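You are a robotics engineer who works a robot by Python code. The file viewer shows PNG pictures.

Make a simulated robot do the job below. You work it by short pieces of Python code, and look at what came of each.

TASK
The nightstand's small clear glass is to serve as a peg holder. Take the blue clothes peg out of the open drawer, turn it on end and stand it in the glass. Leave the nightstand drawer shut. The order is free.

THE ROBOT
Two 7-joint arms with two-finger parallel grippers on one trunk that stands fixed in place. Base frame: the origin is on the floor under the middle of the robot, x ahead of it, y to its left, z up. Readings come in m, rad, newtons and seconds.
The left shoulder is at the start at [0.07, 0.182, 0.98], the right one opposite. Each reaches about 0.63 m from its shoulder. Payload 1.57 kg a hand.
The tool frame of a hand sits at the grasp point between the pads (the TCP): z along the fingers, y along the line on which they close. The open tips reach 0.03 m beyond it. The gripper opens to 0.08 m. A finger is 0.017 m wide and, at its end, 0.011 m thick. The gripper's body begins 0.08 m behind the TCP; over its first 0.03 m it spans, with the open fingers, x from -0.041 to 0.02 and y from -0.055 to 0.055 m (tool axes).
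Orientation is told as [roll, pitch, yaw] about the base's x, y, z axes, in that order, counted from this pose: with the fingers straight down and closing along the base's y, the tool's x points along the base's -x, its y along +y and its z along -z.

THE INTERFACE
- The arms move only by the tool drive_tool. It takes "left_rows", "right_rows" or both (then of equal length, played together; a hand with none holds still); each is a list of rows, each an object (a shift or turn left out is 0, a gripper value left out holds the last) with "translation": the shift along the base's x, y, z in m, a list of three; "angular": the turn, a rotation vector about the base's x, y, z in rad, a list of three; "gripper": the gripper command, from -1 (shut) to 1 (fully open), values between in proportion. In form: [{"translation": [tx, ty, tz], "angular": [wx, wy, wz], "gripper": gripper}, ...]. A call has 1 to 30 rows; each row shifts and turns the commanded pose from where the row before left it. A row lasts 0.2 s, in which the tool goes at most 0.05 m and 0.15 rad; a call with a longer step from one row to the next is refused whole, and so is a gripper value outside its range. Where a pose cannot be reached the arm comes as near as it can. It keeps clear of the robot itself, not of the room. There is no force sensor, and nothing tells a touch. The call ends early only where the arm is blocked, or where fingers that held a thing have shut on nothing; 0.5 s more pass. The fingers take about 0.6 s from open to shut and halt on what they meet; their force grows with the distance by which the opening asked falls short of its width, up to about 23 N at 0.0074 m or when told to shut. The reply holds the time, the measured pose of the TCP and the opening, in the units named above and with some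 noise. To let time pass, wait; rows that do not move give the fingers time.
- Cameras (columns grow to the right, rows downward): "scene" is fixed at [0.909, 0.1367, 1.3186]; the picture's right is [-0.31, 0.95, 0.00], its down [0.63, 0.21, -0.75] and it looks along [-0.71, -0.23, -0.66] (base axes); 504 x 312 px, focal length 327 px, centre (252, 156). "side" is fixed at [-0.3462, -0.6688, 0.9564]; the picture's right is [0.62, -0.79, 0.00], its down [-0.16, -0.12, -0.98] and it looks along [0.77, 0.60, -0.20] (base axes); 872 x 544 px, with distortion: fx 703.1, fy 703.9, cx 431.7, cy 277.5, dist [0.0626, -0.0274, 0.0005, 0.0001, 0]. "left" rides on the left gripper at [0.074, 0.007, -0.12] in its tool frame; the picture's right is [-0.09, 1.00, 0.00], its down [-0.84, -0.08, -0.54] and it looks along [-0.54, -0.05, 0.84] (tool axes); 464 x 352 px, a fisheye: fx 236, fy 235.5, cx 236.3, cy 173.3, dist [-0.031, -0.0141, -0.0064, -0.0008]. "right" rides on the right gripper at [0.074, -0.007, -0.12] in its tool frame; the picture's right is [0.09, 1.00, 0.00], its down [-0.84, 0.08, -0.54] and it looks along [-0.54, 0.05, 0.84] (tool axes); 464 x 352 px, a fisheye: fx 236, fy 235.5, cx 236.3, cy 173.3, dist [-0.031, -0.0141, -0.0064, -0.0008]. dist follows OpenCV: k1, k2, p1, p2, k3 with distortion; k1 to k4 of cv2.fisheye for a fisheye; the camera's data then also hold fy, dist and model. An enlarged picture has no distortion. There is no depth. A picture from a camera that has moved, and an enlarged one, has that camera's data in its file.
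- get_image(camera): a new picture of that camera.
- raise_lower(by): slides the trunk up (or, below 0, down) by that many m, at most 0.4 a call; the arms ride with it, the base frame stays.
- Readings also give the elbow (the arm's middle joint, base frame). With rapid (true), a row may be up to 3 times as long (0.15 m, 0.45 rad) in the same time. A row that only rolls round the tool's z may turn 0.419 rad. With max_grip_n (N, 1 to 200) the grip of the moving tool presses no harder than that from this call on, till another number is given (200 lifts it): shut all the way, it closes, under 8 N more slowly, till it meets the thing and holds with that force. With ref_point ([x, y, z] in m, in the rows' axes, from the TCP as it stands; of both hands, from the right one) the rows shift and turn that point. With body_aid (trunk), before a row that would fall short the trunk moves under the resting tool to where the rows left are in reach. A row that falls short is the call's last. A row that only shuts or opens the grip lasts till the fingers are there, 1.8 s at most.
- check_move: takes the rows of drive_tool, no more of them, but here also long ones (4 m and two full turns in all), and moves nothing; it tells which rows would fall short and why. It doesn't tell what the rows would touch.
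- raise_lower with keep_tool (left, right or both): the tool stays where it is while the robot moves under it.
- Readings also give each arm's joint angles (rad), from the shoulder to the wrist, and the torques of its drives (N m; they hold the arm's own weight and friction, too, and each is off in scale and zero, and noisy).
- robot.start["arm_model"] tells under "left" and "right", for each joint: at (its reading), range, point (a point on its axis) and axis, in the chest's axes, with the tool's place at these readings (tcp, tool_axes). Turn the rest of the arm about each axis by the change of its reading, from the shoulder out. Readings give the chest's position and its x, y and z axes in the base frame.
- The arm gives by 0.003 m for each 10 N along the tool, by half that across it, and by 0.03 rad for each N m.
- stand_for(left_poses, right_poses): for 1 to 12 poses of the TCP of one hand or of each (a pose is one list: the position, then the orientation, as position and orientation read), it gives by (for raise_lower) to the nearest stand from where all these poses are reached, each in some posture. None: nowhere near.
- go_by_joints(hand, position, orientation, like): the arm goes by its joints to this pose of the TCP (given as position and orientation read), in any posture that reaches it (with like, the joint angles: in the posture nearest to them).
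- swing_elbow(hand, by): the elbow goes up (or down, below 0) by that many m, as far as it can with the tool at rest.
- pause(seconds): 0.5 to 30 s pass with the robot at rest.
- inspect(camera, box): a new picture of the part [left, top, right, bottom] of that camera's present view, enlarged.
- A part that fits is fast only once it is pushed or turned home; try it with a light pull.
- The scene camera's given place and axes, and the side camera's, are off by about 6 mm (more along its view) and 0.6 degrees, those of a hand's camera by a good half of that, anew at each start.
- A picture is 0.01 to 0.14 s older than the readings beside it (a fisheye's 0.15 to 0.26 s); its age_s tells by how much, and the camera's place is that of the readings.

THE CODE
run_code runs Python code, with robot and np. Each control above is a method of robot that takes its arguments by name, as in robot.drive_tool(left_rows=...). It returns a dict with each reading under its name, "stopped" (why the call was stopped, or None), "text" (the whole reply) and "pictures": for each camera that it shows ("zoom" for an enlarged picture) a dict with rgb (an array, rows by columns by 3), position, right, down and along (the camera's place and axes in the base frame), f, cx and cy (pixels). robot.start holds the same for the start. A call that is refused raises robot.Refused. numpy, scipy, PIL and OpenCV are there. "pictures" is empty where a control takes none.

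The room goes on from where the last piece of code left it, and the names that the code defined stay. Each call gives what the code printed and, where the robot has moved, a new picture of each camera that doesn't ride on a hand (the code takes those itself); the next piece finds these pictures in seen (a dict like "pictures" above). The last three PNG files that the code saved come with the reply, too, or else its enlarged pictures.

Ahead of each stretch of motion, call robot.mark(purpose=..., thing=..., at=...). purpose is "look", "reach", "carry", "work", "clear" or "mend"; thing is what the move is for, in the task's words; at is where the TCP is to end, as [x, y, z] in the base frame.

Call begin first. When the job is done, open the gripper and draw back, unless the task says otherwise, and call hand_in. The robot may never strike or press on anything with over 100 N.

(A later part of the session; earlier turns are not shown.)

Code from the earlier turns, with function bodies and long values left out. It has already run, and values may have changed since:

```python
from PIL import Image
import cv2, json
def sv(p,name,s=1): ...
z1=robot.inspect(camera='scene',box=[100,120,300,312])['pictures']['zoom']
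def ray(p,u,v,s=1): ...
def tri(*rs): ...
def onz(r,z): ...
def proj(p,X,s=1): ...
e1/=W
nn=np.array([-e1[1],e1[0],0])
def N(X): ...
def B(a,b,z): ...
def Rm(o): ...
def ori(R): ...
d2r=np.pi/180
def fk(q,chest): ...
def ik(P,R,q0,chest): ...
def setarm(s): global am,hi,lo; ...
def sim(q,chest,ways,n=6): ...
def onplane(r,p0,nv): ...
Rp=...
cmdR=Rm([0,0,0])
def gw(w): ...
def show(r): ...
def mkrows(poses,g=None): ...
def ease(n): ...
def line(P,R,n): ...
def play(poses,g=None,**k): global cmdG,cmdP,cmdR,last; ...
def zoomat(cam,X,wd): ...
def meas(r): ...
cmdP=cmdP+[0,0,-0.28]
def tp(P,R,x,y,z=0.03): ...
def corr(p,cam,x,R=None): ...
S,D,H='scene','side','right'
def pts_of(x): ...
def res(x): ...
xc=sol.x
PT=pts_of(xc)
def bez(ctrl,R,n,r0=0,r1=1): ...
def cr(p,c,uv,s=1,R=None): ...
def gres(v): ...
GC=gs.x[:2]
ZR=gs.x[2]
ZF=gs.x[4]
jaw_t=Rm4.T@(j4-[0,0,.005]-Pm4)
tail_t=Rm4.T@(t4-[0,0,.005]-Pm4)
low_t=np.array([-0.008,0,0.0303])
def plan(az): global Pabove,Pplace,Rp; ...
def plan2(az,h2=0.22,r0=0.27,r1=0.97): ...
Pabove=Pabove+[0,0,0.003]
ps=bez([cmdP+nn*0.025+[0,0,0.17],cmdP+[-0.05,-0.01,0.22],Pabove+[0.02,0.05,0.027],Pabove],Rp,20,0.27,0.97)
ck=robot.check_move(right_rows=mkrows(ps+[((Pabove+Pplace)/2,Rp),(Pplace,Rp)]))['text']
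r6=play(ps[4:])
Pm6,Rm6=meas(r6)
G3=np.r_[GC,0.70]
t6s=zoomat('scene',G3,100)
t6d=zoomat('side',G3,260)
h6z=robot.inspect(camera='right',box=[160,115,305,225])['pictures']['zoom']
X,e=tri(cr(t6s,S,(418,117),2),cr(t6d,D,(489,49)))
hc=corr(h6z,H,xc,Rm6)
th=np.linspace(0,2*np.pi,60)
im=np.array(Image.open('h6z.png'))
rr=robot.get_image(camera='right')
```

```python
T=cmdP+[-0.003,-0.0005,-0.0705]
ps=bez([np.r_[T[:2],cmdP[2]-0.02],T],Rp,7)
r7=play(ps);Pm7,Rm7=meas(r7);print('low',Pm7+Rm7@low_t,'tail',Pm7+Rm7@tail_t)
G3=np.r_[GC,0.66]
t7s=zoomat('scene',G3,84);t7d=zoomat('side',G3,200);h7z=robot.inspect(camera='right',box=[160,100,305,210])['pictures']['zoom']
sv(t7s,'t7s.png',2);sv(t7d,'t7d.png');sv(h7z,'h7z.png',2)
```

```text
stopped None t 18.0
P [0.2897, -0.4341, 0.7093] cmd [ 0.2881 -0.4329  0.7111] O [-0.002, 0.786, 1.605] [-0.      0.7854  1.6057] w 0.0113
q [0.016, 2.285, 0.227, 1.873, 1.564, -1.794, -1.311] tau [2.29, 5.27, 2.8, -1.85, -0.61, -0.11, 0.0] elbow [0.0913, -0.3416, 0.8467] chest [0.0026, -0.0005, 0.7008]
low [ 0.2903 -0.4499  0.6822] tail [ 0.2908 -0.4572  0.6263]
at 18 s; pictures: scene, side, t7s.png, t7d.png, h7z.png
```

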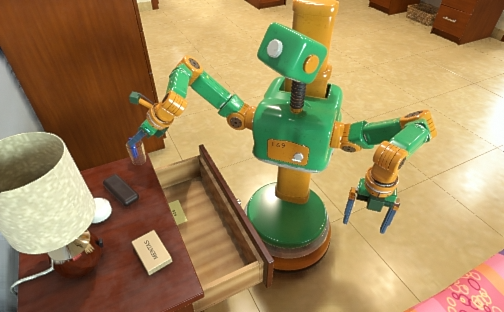

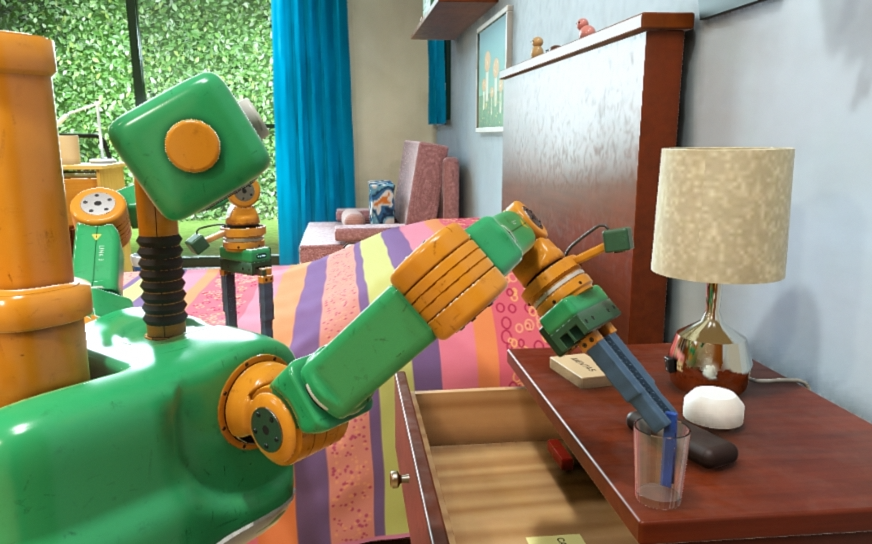

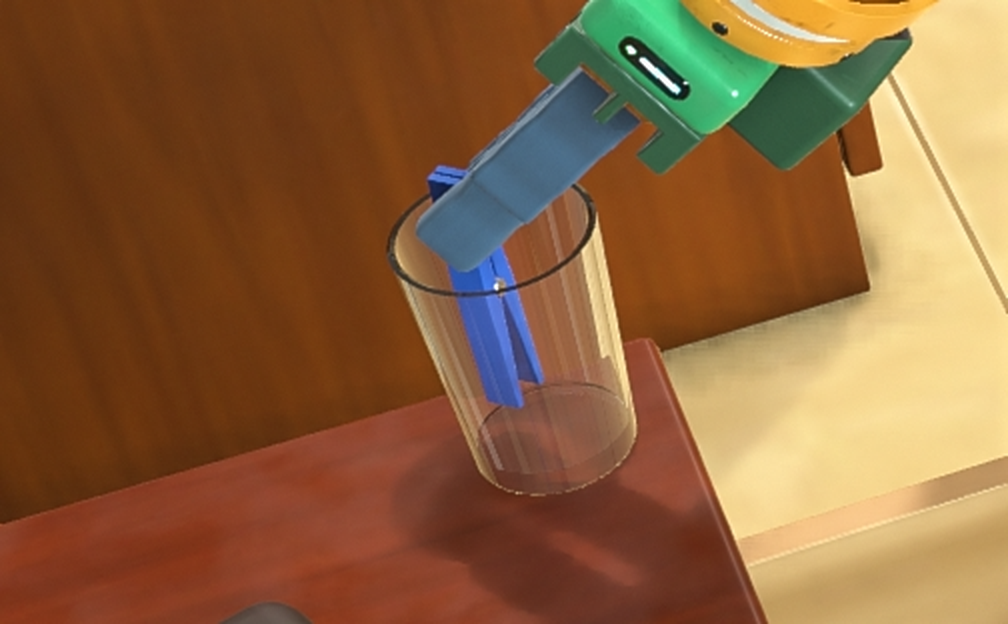

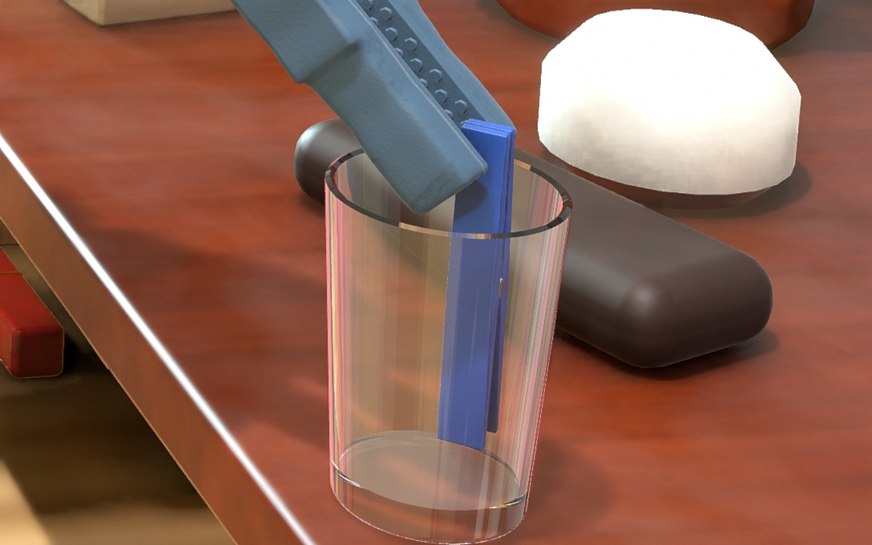

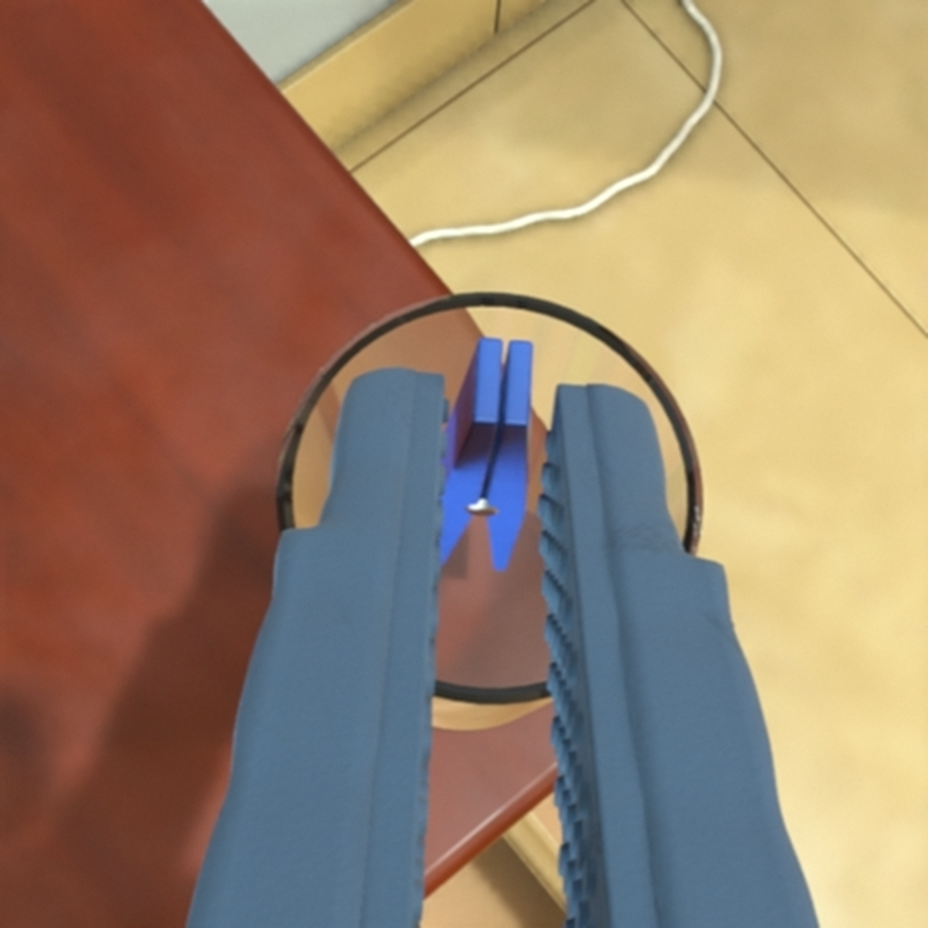

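```python
Xa,e=tri(cr(t7s,S,(544,384),2),cr(t7d,D,(438,438)));print(Xa,e)
Xb,e=tri(cr(t7s,S,(488,400),2),cr(t7d,D,(497,432)));print(Xb,e,(Xa+Xb)/2-np.r_[GC,ZF])
T=cmdP+[0,0.0008,-0.008]
r8=play(line(T,Rp,3));Pm8,Rm8=meas(r8);print('low',Pm8+Rm8@low_t,'tail',Pm8+Rm8@tail_t)
t8s=zoomat('scene',G3,84);t8d=zoomat('side',G3-[0,0,.005],200);h8z=robot.inspect(camera='right',box=[160,100,305,210])['pictures']['zoom']
sv(t8s,'t8s.png',2);sv(t8d,'t8d.png');sv(h8z,'h8z.png',2)
```

```text
[ 0.2876 -0.4509  0.6266] [0.0001 0.0001]
[ 0.2981 -0.4607  0.6268] [0.0005 0.0005] [ 0.0012 -0.0076  0.0104]
stopped None t 18.9
P [0.2904, -0.4327, 0.7026] cmd [ 0.2881 -0.4321  0.7031] O [-0.002, 0.786, 1.605] [0.     0.7854 1.6057] w 0.0113
q [0.012, 2.271, 0.216, 1.902, 1.553, -1.785, -1.283] tau [2.82, 4.92, 2.38, -1.56, -0.72, -0.14, 0.0] elbow [0.0891, -0.3463, 0.8432] chest [0.0026, -0.0005, 0.7008]
low [ 0.291  -0.4485  0.6755] tail [ 0.2915 -0.4558  0.6196]
at 19 s; pictures: scene, side, t8s.png, t8d.png, h8z.png
```

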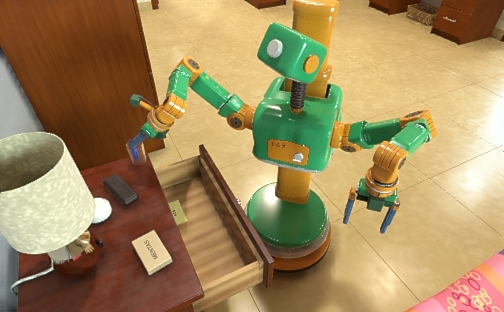

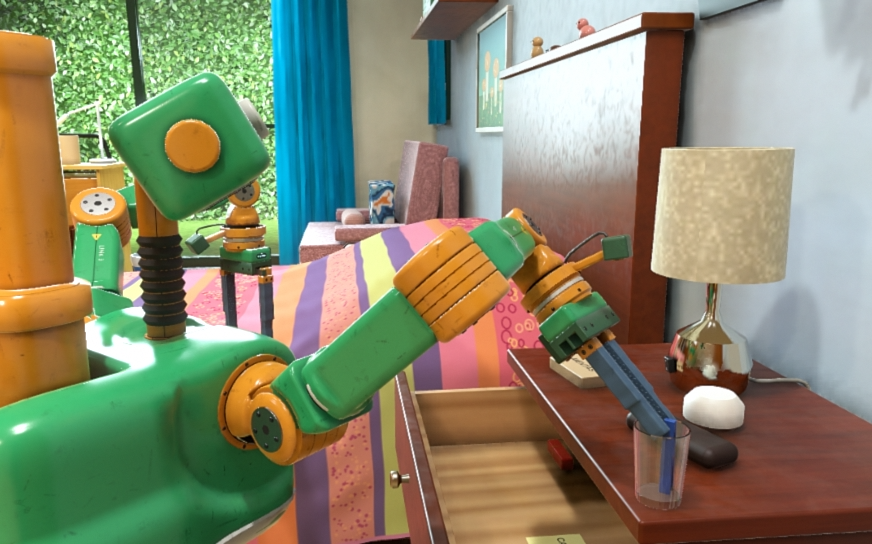

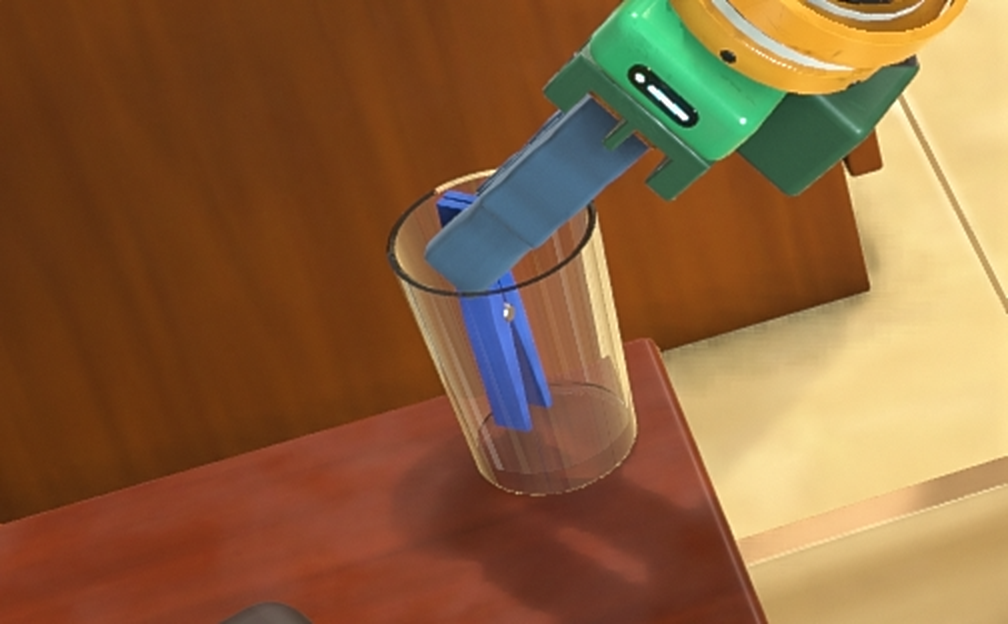

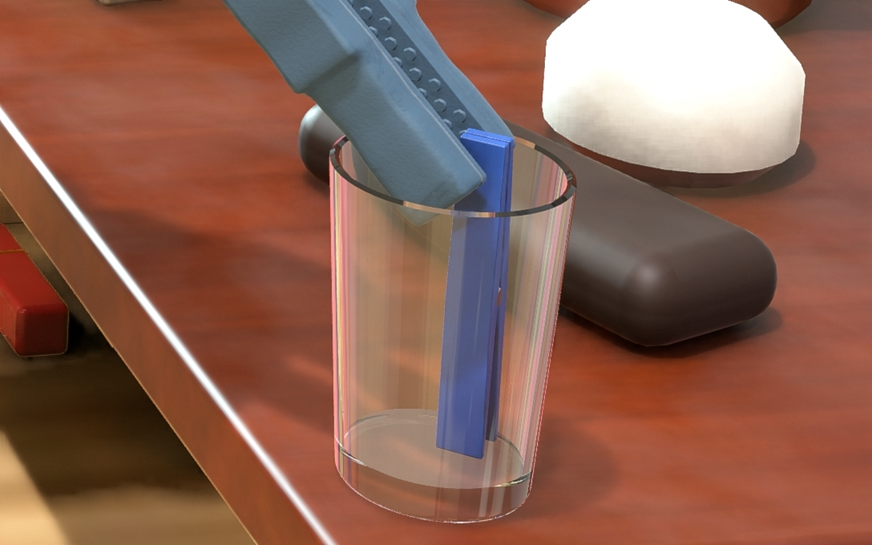

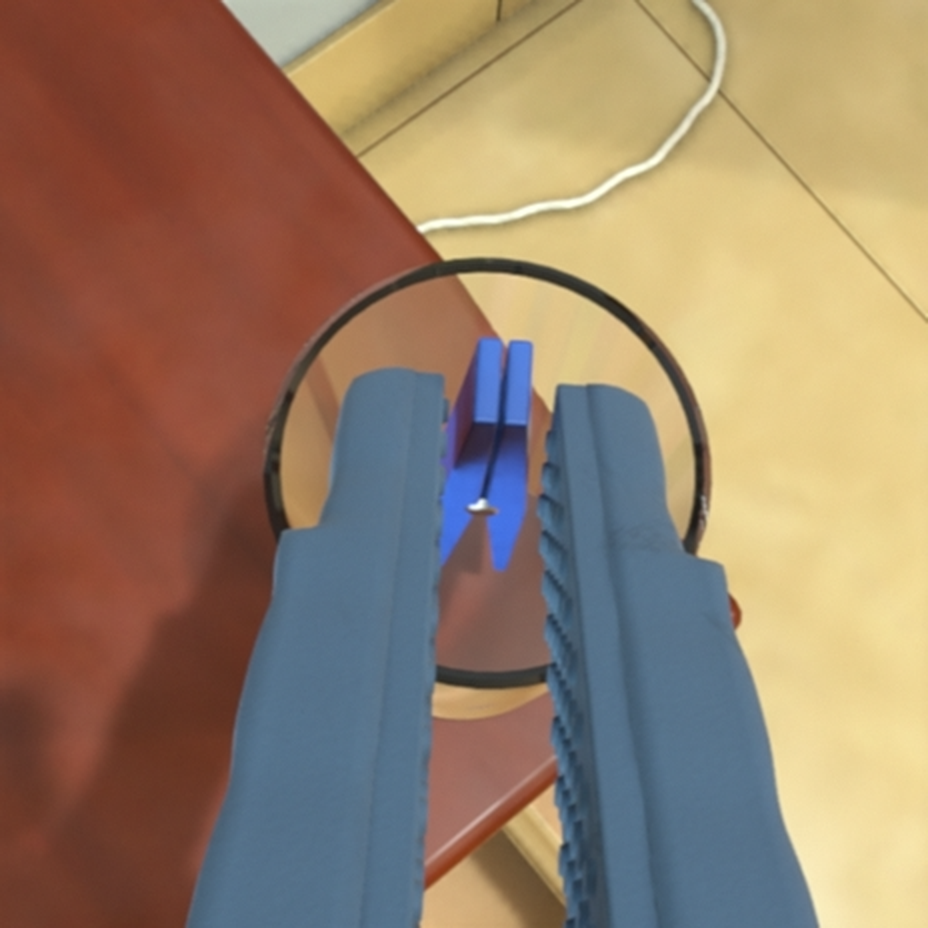

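```python
Pclear=cmdP+[0,0.012,0.045]
robot.mark(purpose='clear',thing='blue clothes peg',at=[float(x) for x in Pclear])
r9=robot.drive_tool(right_rows=[{'gripper':gw(0.016)}]);cmdG=gw(0.016);show(r9)
t8d=zoomat('side',G3-[0,0,.005],200);h8z=robot.inspect(camera='right',box=[160,100,305,210])['pictures']['zoom']
sv(t8d,'t8d.png');sv(h8z,'h8z.png',2)
```

```text
stopped None t 19.5
P [0.2908, -0.4337, 0.7019] cmd [ 0.2881 -0.4321  0.7031] O [0.0, 0.786, 1.607] [0.     0.7854 1.6057] w 0.0162
q [0.014, 2.269, 0.215, 1.901, 1.552, -1.785, -1.286] tau [2.59, 5.72, 2.58, -1.53, -0.68, -0.14, 0.04] elbow [0.0891, -0.3463, 0.8432] chest [0.0026, -0.0005, 0.7008]
at 20 s; pictures: scene, side, t8d.png, h8z.png
```

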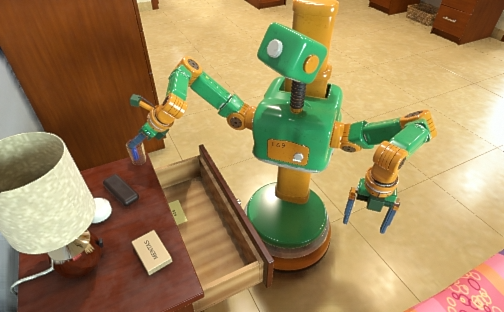

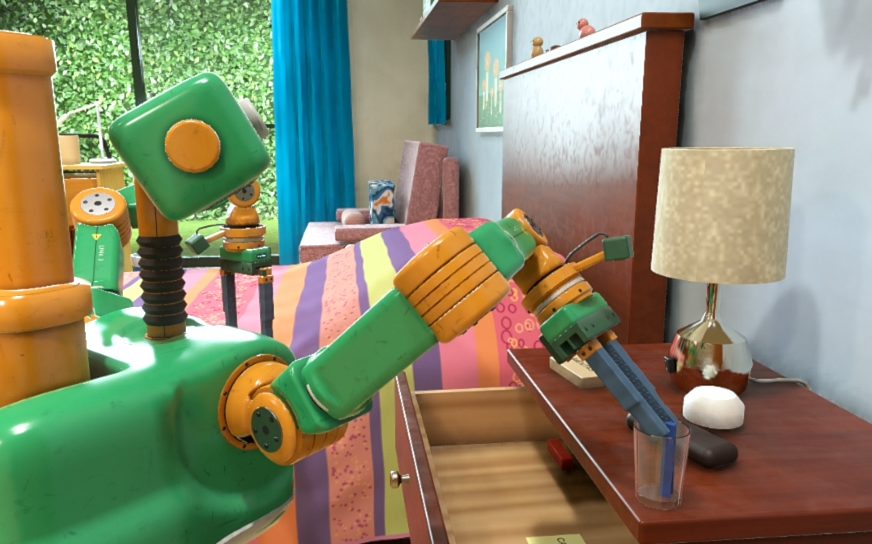

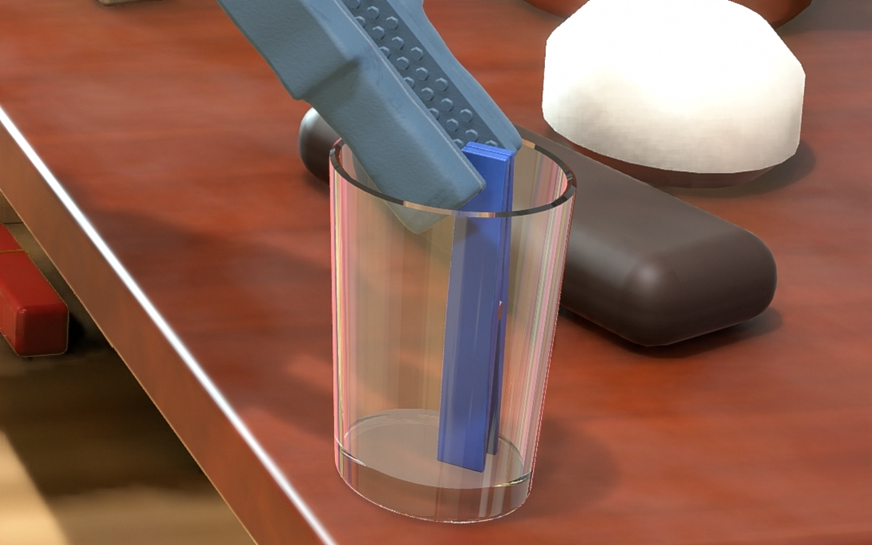

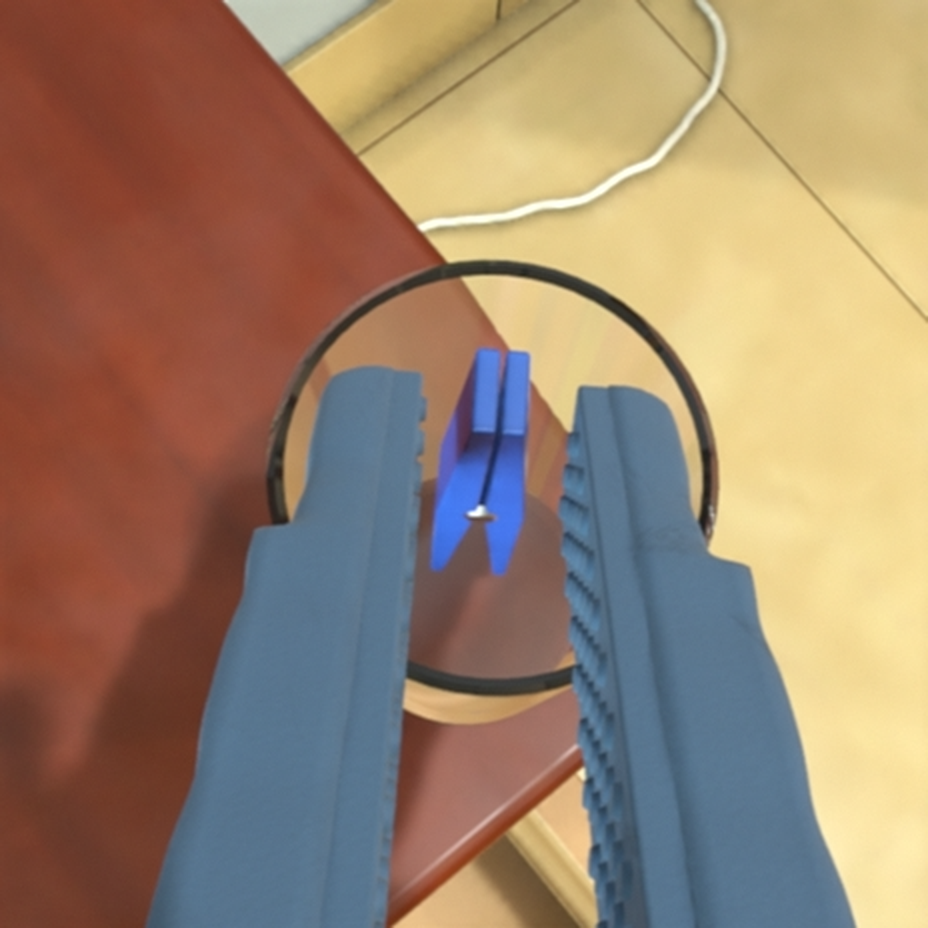

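```python
psA=[(cmdP+np.array([0,0.35,1])*d,cmdR) for d in(0.003,0.008,0.015,0.025,0.04)]
sP=cmdP.copy();cmdP=psA[-1][0]
Rk=Rm([0,0,135*d2r]);Pk=B(0.272,0.2375,0.545);Pe=B(0.272,0.02,0.545)
psB=bez([cmdP+[0,0.04,0.03],B(0.25,0.22,0.70),B(0.272,0.245,0.68),Pk],Rk,17,0.03,0.8)
cmdP=sP
psC=[(Pk+(Pe-Pk)*t,Rk) for t in np.linspace(0,1,7)[1:]]
print(robot.check_move(right_rows=mkrows(psA+psB+psC))['text'])
for P,R in psB: print(N(P+R@[0,0,.03]).round(3),'cam',N(P+R@[.08,-.007,-.13]).round(3),'wr',(P+R@[0,0,-.21]).round(3))
rw=mkrows(psA+psB);print(max(np.linalg.norm(r['angular']) for r in rw),max(np.linalg.norm(r['translation']) for r in rw))
print('case',[N(onz(cr(z1,S,q),0.633)).round(3) for q in[(95,97),(113,88),(152,120),(131,131)]])
print('box',[N(onz(cr(z1,S,q),0.626)).round(3) for q in[(141,198),(177,179),(207,223),(168,247)]])
```

```text
every row is in reach
[ 0.052 -0.019  0.726] cam [0.096 0.017 0.896] wr [ 0.283 -0.259  0.896]
[ 0.068 -0.002  0.727] cam [0.107 0.029 0.899] wr [ 0.278 -0.244  0.905]
[0.088 0.021 0.724] cam [0.121 0.043 0.899] wr [ 0.271 -0.226  0.912]
[0.107 0.044 0.719] cam [0.135 0.056 0.896] wr [ 0.266 -0.209  0.916]
[0.127 0.066 0.713] cam [0.15  0.069 0.891] wr [ 0.261 -0.193  0.918]
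[0.146 0.089 0.706] cam [0.165 0.082 0.884] wr [ 0.257 -0.177  0.919]
[0.165 0.112 0.697] cam [0.18  0.094 0.875] wr [ 0.254 -0.163  0.917]
[0.183 0.134 0.688] cam [0.195 0.106 0.864] wr [ 0.253 -0.149  0.913]
[0.202 0.156 0.677] cam [0.211 0.118 0.851] wr [ 0.252 -0.135  0.907]
[0.219 0.178 0.664] cam [0.227 0.129 0.836] wr [ 0.252 -0.123  0.898]
[0.236 0.198 0.648] cam [0.243 0.139 0.817] wr [ 0.253 -0.113  0.886]
[0.251 0.216 0.629] cam [0.257 0.147 0.794] wr [ 0.256 -0.105  0.868]
[0.262 0.23  0.605] cam [0.269 0.151 0.766] wr [ 0.26  -0.102  0.845]
[0.268 0.237 0.578] cam [0.275 0.157 0.738] wr [ 0.261 -0.095  0.818]
[0.271 0.238 0.549] cam [0.278 0.158 0.709] wr [ 0.261 -0.091  0.789]
[0.272 0.238 0.526] cam [0.279 0.158 0.686] wr [ 0.262 -0.091  0.766]
[0.272 0.237 0.515] cam [0.279 0.158 0.675] wr [ 0.263 -0.092  0.755]
0.09045744332388661 0.028687248268540015
case [array([ 0.104, -0.149,  0.633]), array([ 0.094, -0.116,  0.633]), array([ 0.204, -0.069,  0.633]), array([ 0.214, -0.106,  0.633])]
box [array([ 0.349, -0.119,  0.626]), array([ 0.339, -0.061,  0.626]), array([ 0.436, -0.041,  0.626]), array([ 0.448, -0.101,  0.626])]
at 20 s; pictures: scene, side
```

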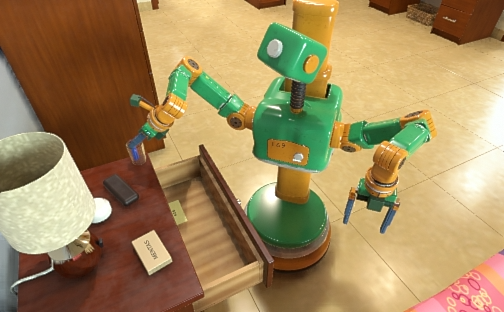

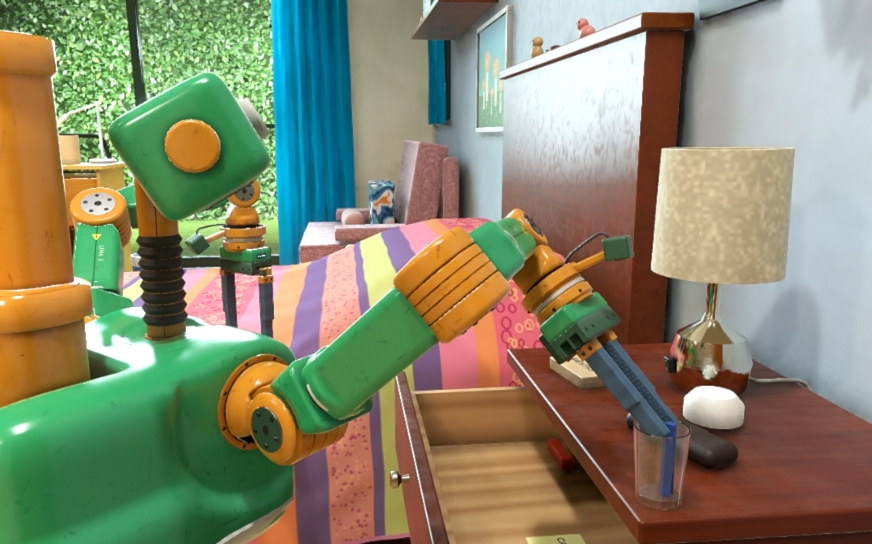

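```python
rA=play(psA)
robot.mark(purpose='reach',thing='nightstand drawer',at=[float(x) for x in Pk])
rB=play(psB,-1);PmB,RmB=meas(rB);print(N(PmB))
tg=zoomat('side',G3-[0,0,.005],200);tk=zoomat('side',PT['knob'][0],200);hk=robot.get_image(camera='right')['pictures']['right']
sv(tg,'tg.png');sv(tk,'tk.png');sv(hk,'hk.png',2)
```

```text
stopped None t 20.9
P [0.2915, -0.4183, 0.7412] cmd [ 0.2881 -0.4181  0.7431] O [-0.001, 0.783, 1.606] [0.     0.7854 1.6057] w 0.0162
q [-0.003, 2.375, 0.312, 1.777, 1.653, -1.843, -1.372] tau [2.46, 4.87, 1.99, -1.39, -0.78, -0.05, 0.06] elbow [0.0935, -0.3278, 0.8625] chest [0.0026, -0.0003, 0.7008]
stopped None t 25.3
P [0.2638, -0.0919, 0.5451] cmd [ 0.2627 -0.0916  0.545 ] O [0.0, -0.003, 2.352] [0.     0.     2.3562] w 0.0
q [-0.913, 2.557, 1.164, 2.265, 1.995, -1.234, -0.859] tau [3.53, -0.51, 2.48, -1.15, -0.04, -0.03, 0.0] elbow [0.2268, -0.287, 0.8137] chest [0.0028, 0.0002, 0.7008]
[0.2726 0.2365 0.5451]
at 25 s; pictures: scene, side, tg.png, tk.png, hk.png
```

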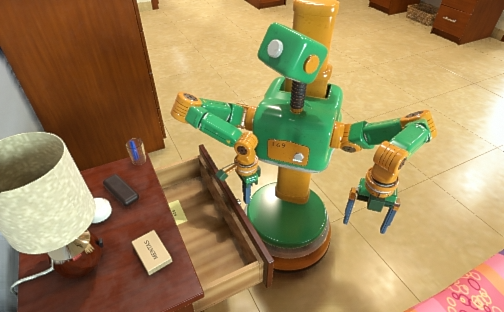

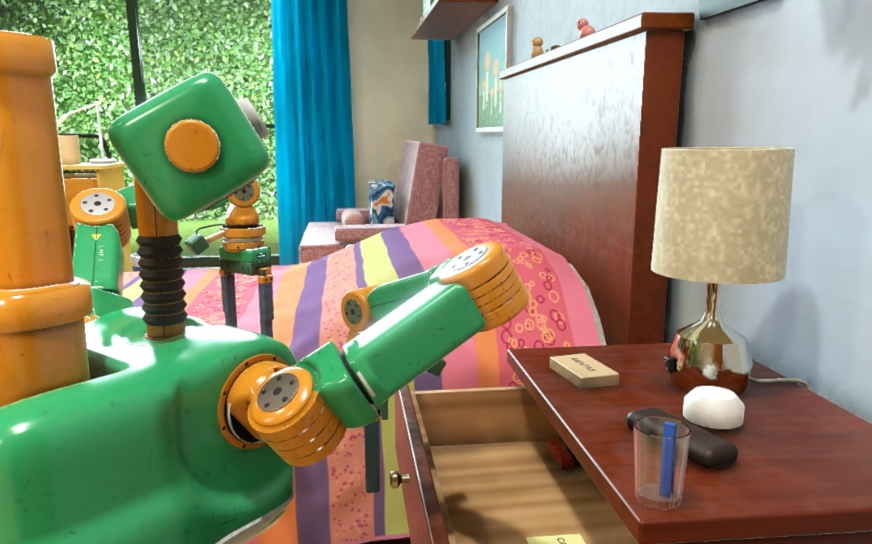

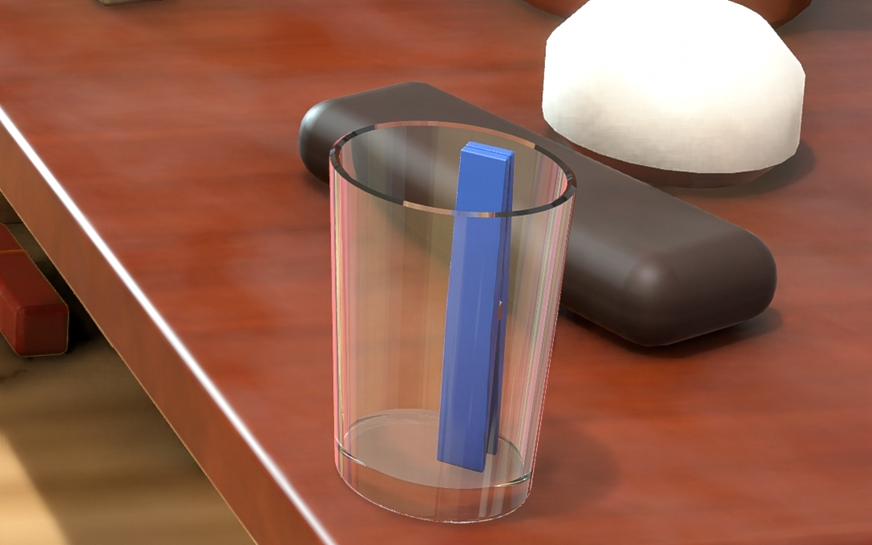

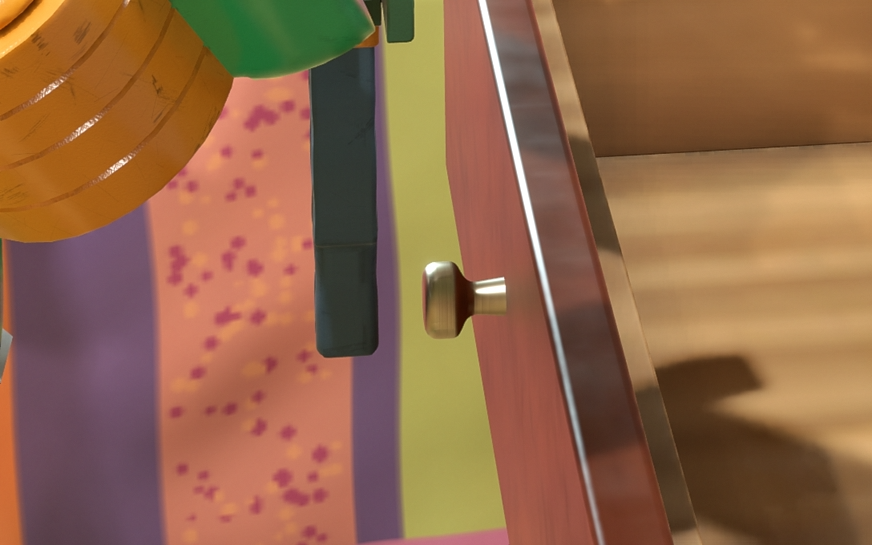

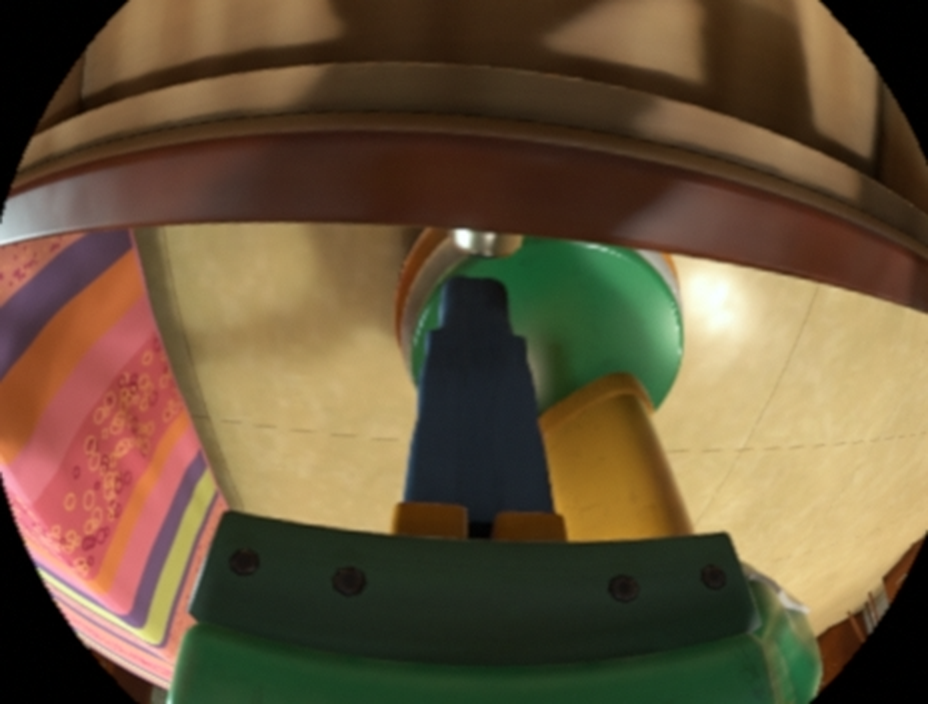

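```python
robot.mark(purpose='work',thing='nightstand drawer',at=[float(x) for x in B(0.272,0.021,0.545)])
ns=[0.231,0.223,0.213,0.199,0.181,0.161,0.141,0.121,0.101,0.083,0.067,0.054,0.045,0.039,0.035]
rC=play([(B(0.2715,n,0.545),Rk) for n in ns]);PmC,RmC=meas(rC);print(N(PmC))
u1=zoomat('scene',B(0.52,-0.02,0.55),84);u2=zoomat('side',B(0.27,0.0,0.55),260);hk=robot.get_image(camera='left')['pictures']['left']
sv(u1,'u1.png',2);sv(u2,'u2.png');sv(hk,'hk.png',2)
```

```text
stopped None t 28.6
P [0.4076, -0.2376, 0.5442] cmd [ 0.4054 -0.2352  0.545 ] O [-0.001, -0.004, 2.353] [0.     0.     2.3562] w 0.0
q [-1.038, 2.367, 0.972, 1.447, 1.972, -1.422, -1.826] tau [5.89, 2.27, 3.39, -1.19, -0.51, 0.21, 0.06] elbow [0.2235, -0.3201, 0.7753] chest [0.0029, -0.0002, 0.701]
[0.2713 0.0318 0.5442]
at 29 s; pictures: scene, side, u1.png, u2.png, hk.png
```

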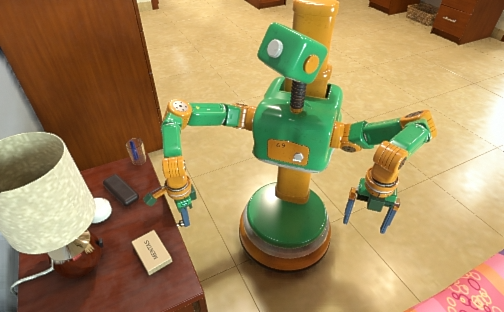

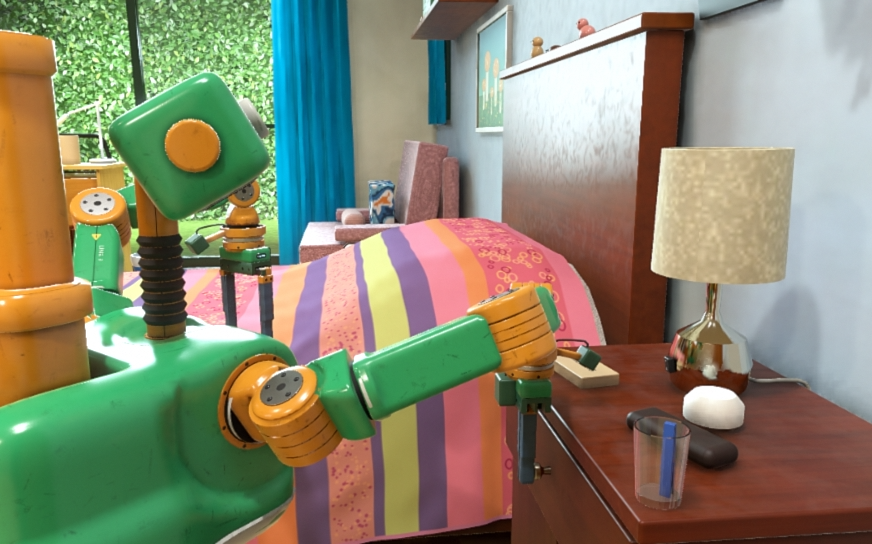

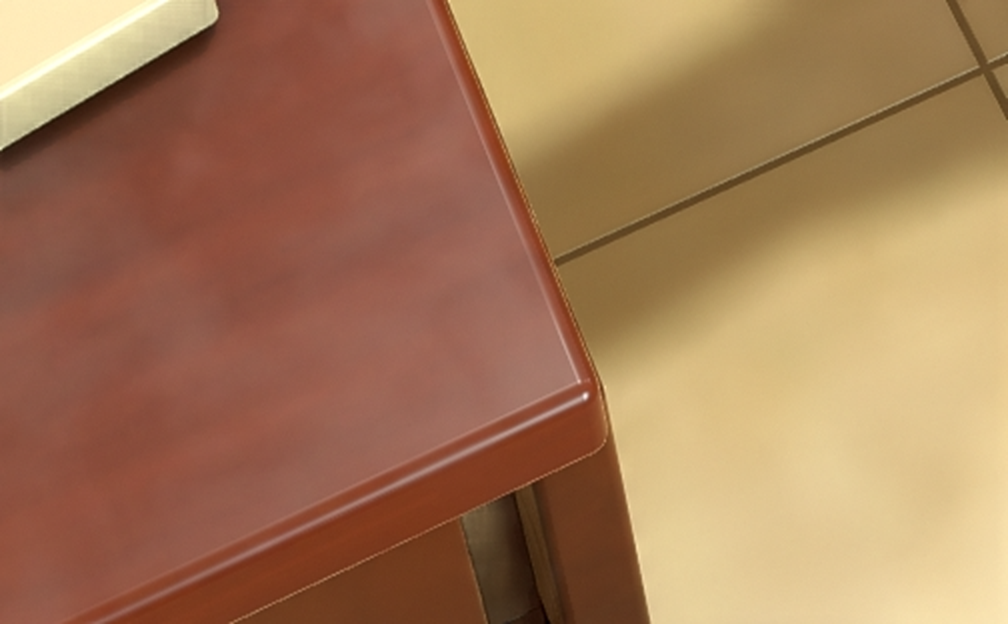

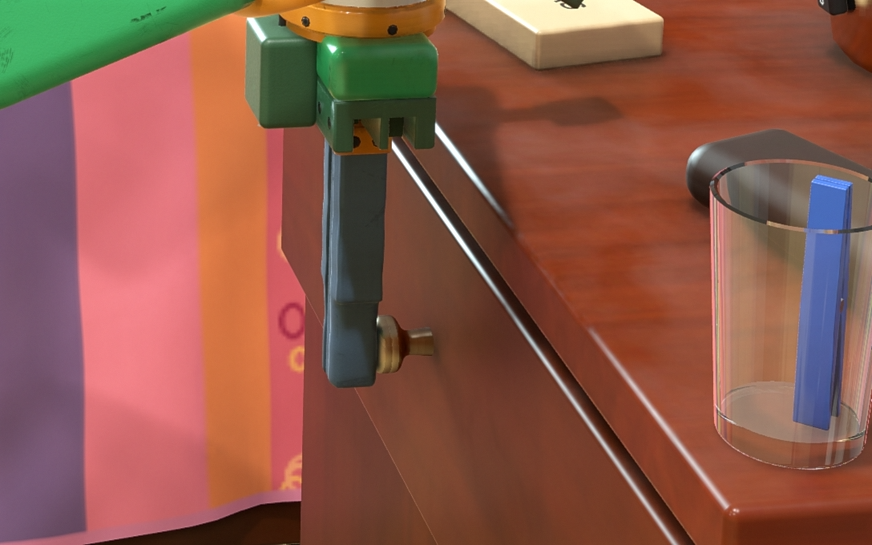

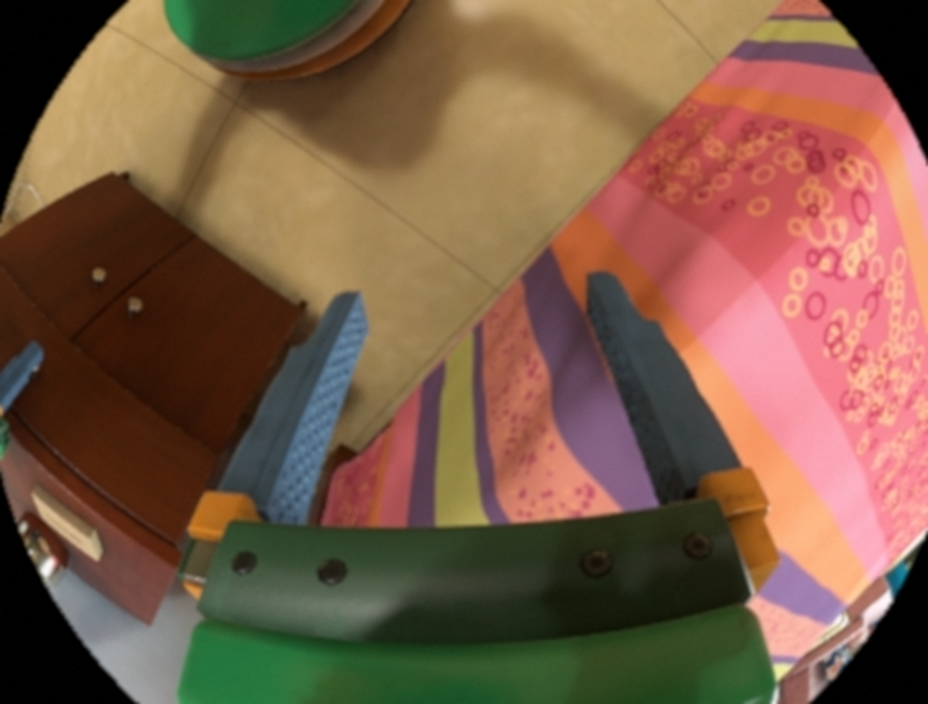

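```python
for nm,q in[('carc',(462,517)),('carc',(487,622)),('pin',(532,486)),('pin',(566,622)),('pout',(612,445)),('pout',(650,622))]:
    print(nm,N(onplane(cr(u1,S,q,2),B(0.530,0,0),e1)))
for nm,q in[('panel',(282,245)),('panel',(284,140)),('door',(304,310)),('door',(301,500))]:
    print(nm,N(onplane(cr(u2,D,q),B(0.529,0,0),e1)))
```

```text
carc [ 0.53   -0.0307  0.5602]
carc [ 0.53   -0.031   0.5126]
pin [ 0.53   -0.0164  0.5595]
pin [ 0.53   -0.0157  0.4962]
pout [0.53   0.0004 0.5609]
pout [0.53   0.0013 0.4781]
panel [0.529  0.0014 0.4507]
panel [0.529  0.0011 0.5068]
door [ 0.529  -0.0105  0.4147]
door [ 0.529  -0.0105  0.3091]
at 29 s; pictures: none, as the robot has not moved
```

```python
rD=play([(B(0.2715,n,0.545),Rk) for n in(0.031,0.027,0.024,0.0215,0.02)]);PmD,RmD=meas(rD);print(N(PmD))
u1=zoomat('scene',B(0.52,-0.02,0.55),84);u2=zoomat('side',B(0.27,0.0,0.55),260)
sv(u1,'u1.png',2);sv(u2,'u2.png')
```

```text
stopped None t 29.8
P [0.4166, -0.245, 0.5448] cmd [ 0.416  -0.2458  0.545 ] O [-0.001, -0.004, 2.355] [0.     0.     2.3562] w 0.0
q [-1.065, 2.386, 0.974, 1.356, 1.981, -1.435, -1.894] tau [6.36, 1.33, 3.21, -3.08, -1.94, 0.86, -0.02] elbow [0.2277, -0.3187, 0.7707] chest [0.0002, 0.002, 0.7018]
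[0.2725 0.0202 0.5448]
at 30 s; pictures: scene, side, u1.png, u2.png
```

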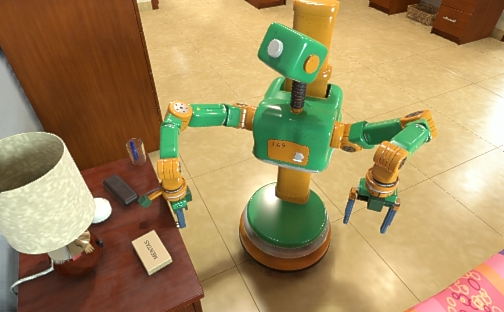

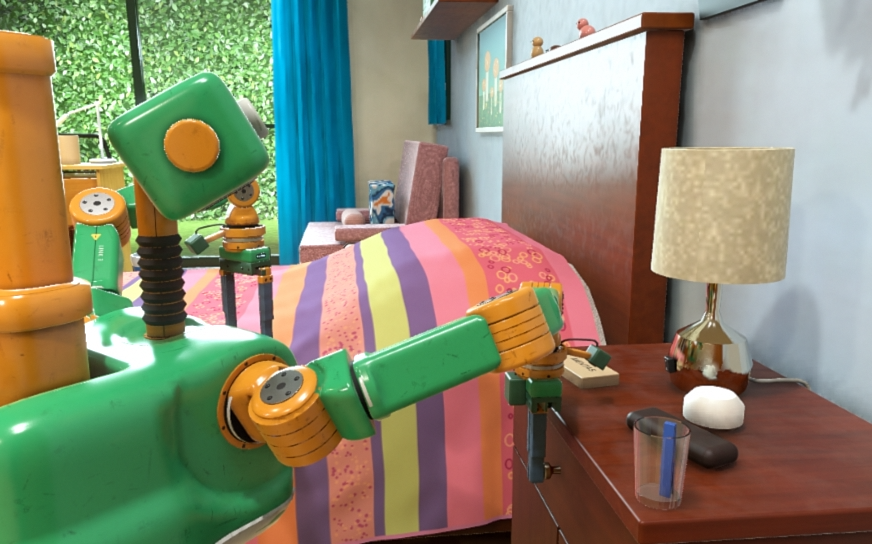

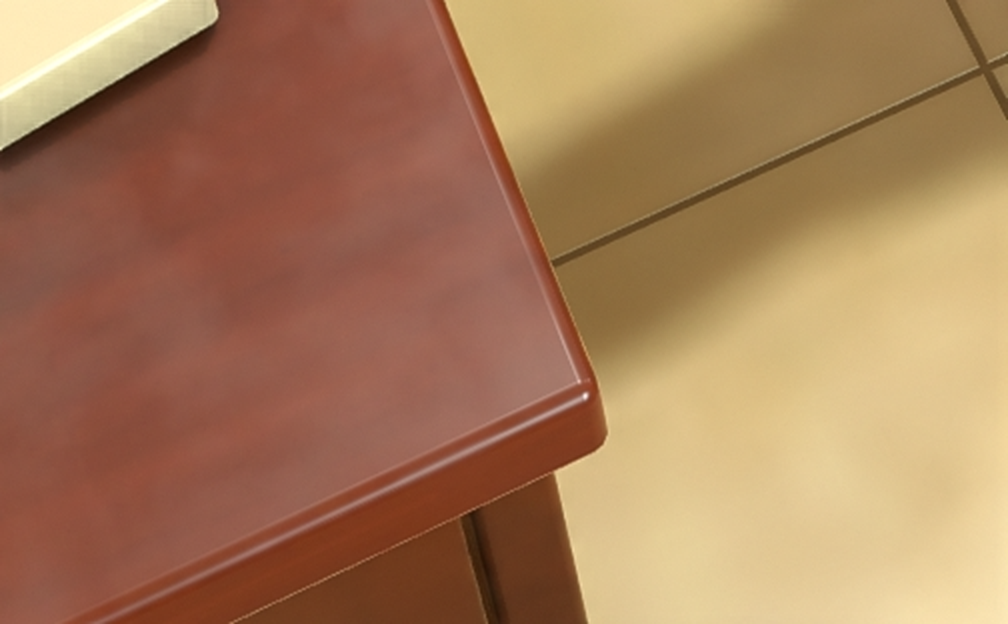

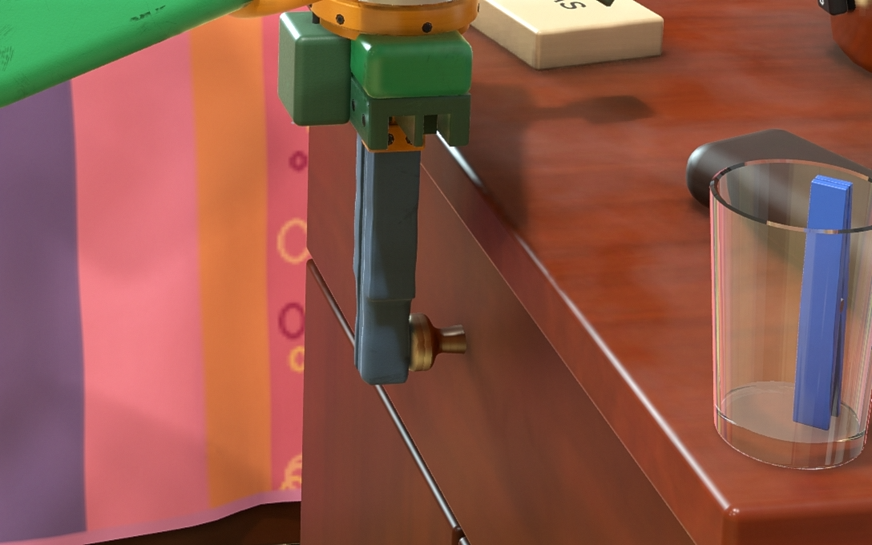

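```python
Pend=B(0.26,0.13,0.67)
ps=bez([cmdP+nn*0.08,Pend],Rk,8);rw=mkrows(ps)
for i,r in enumerate(rw): r['gripper']=float(np.clip(-1+(i-1)*0.5,-1,1))
ck=robot.check_move(right_rows=rw)['text'];print(ck)
if 'every row' in ck:
    robot.mark(purpose='clear',thing='nightstand drawer',at=[float(x) for x in Pend])
    rE=robot.drive_tool(right_rows=rw);cmdP=Pend;show(rE)
    u1=zoomat('scene',B(0.52,-0.02,0.55),84);u2=zoomat('side',B(0.25,-0.03,0.55),300);u3=zoomat('scene',G3,84)
    sv(u1,'u1.png',2);sv(u2,'u2.png');sv(u3,'u3.png',2)
```

```text
every row is in reach
stopped None t 31.8
P [0.3317, -0.1804, 0.6683] cmd [ 0.3302 -0.1761  0.67  ] O [-0.003, 0.002, 2.352] [0.     0.     2.3562] w 0.0799
q [-0.642, 2.41, 1.101, 1.67, 2.238, -1.714, -1.527] tau [3.67, 2.39, 2.71, -1.76, 0.04, -0.03, -0.02] elbow [0.1835, -0.3115, 0.8344] chest [0.0017, -0.0, 0.7008]
at 32 s; pictures: scene, side, u1.png, u2.png, u3.png
```

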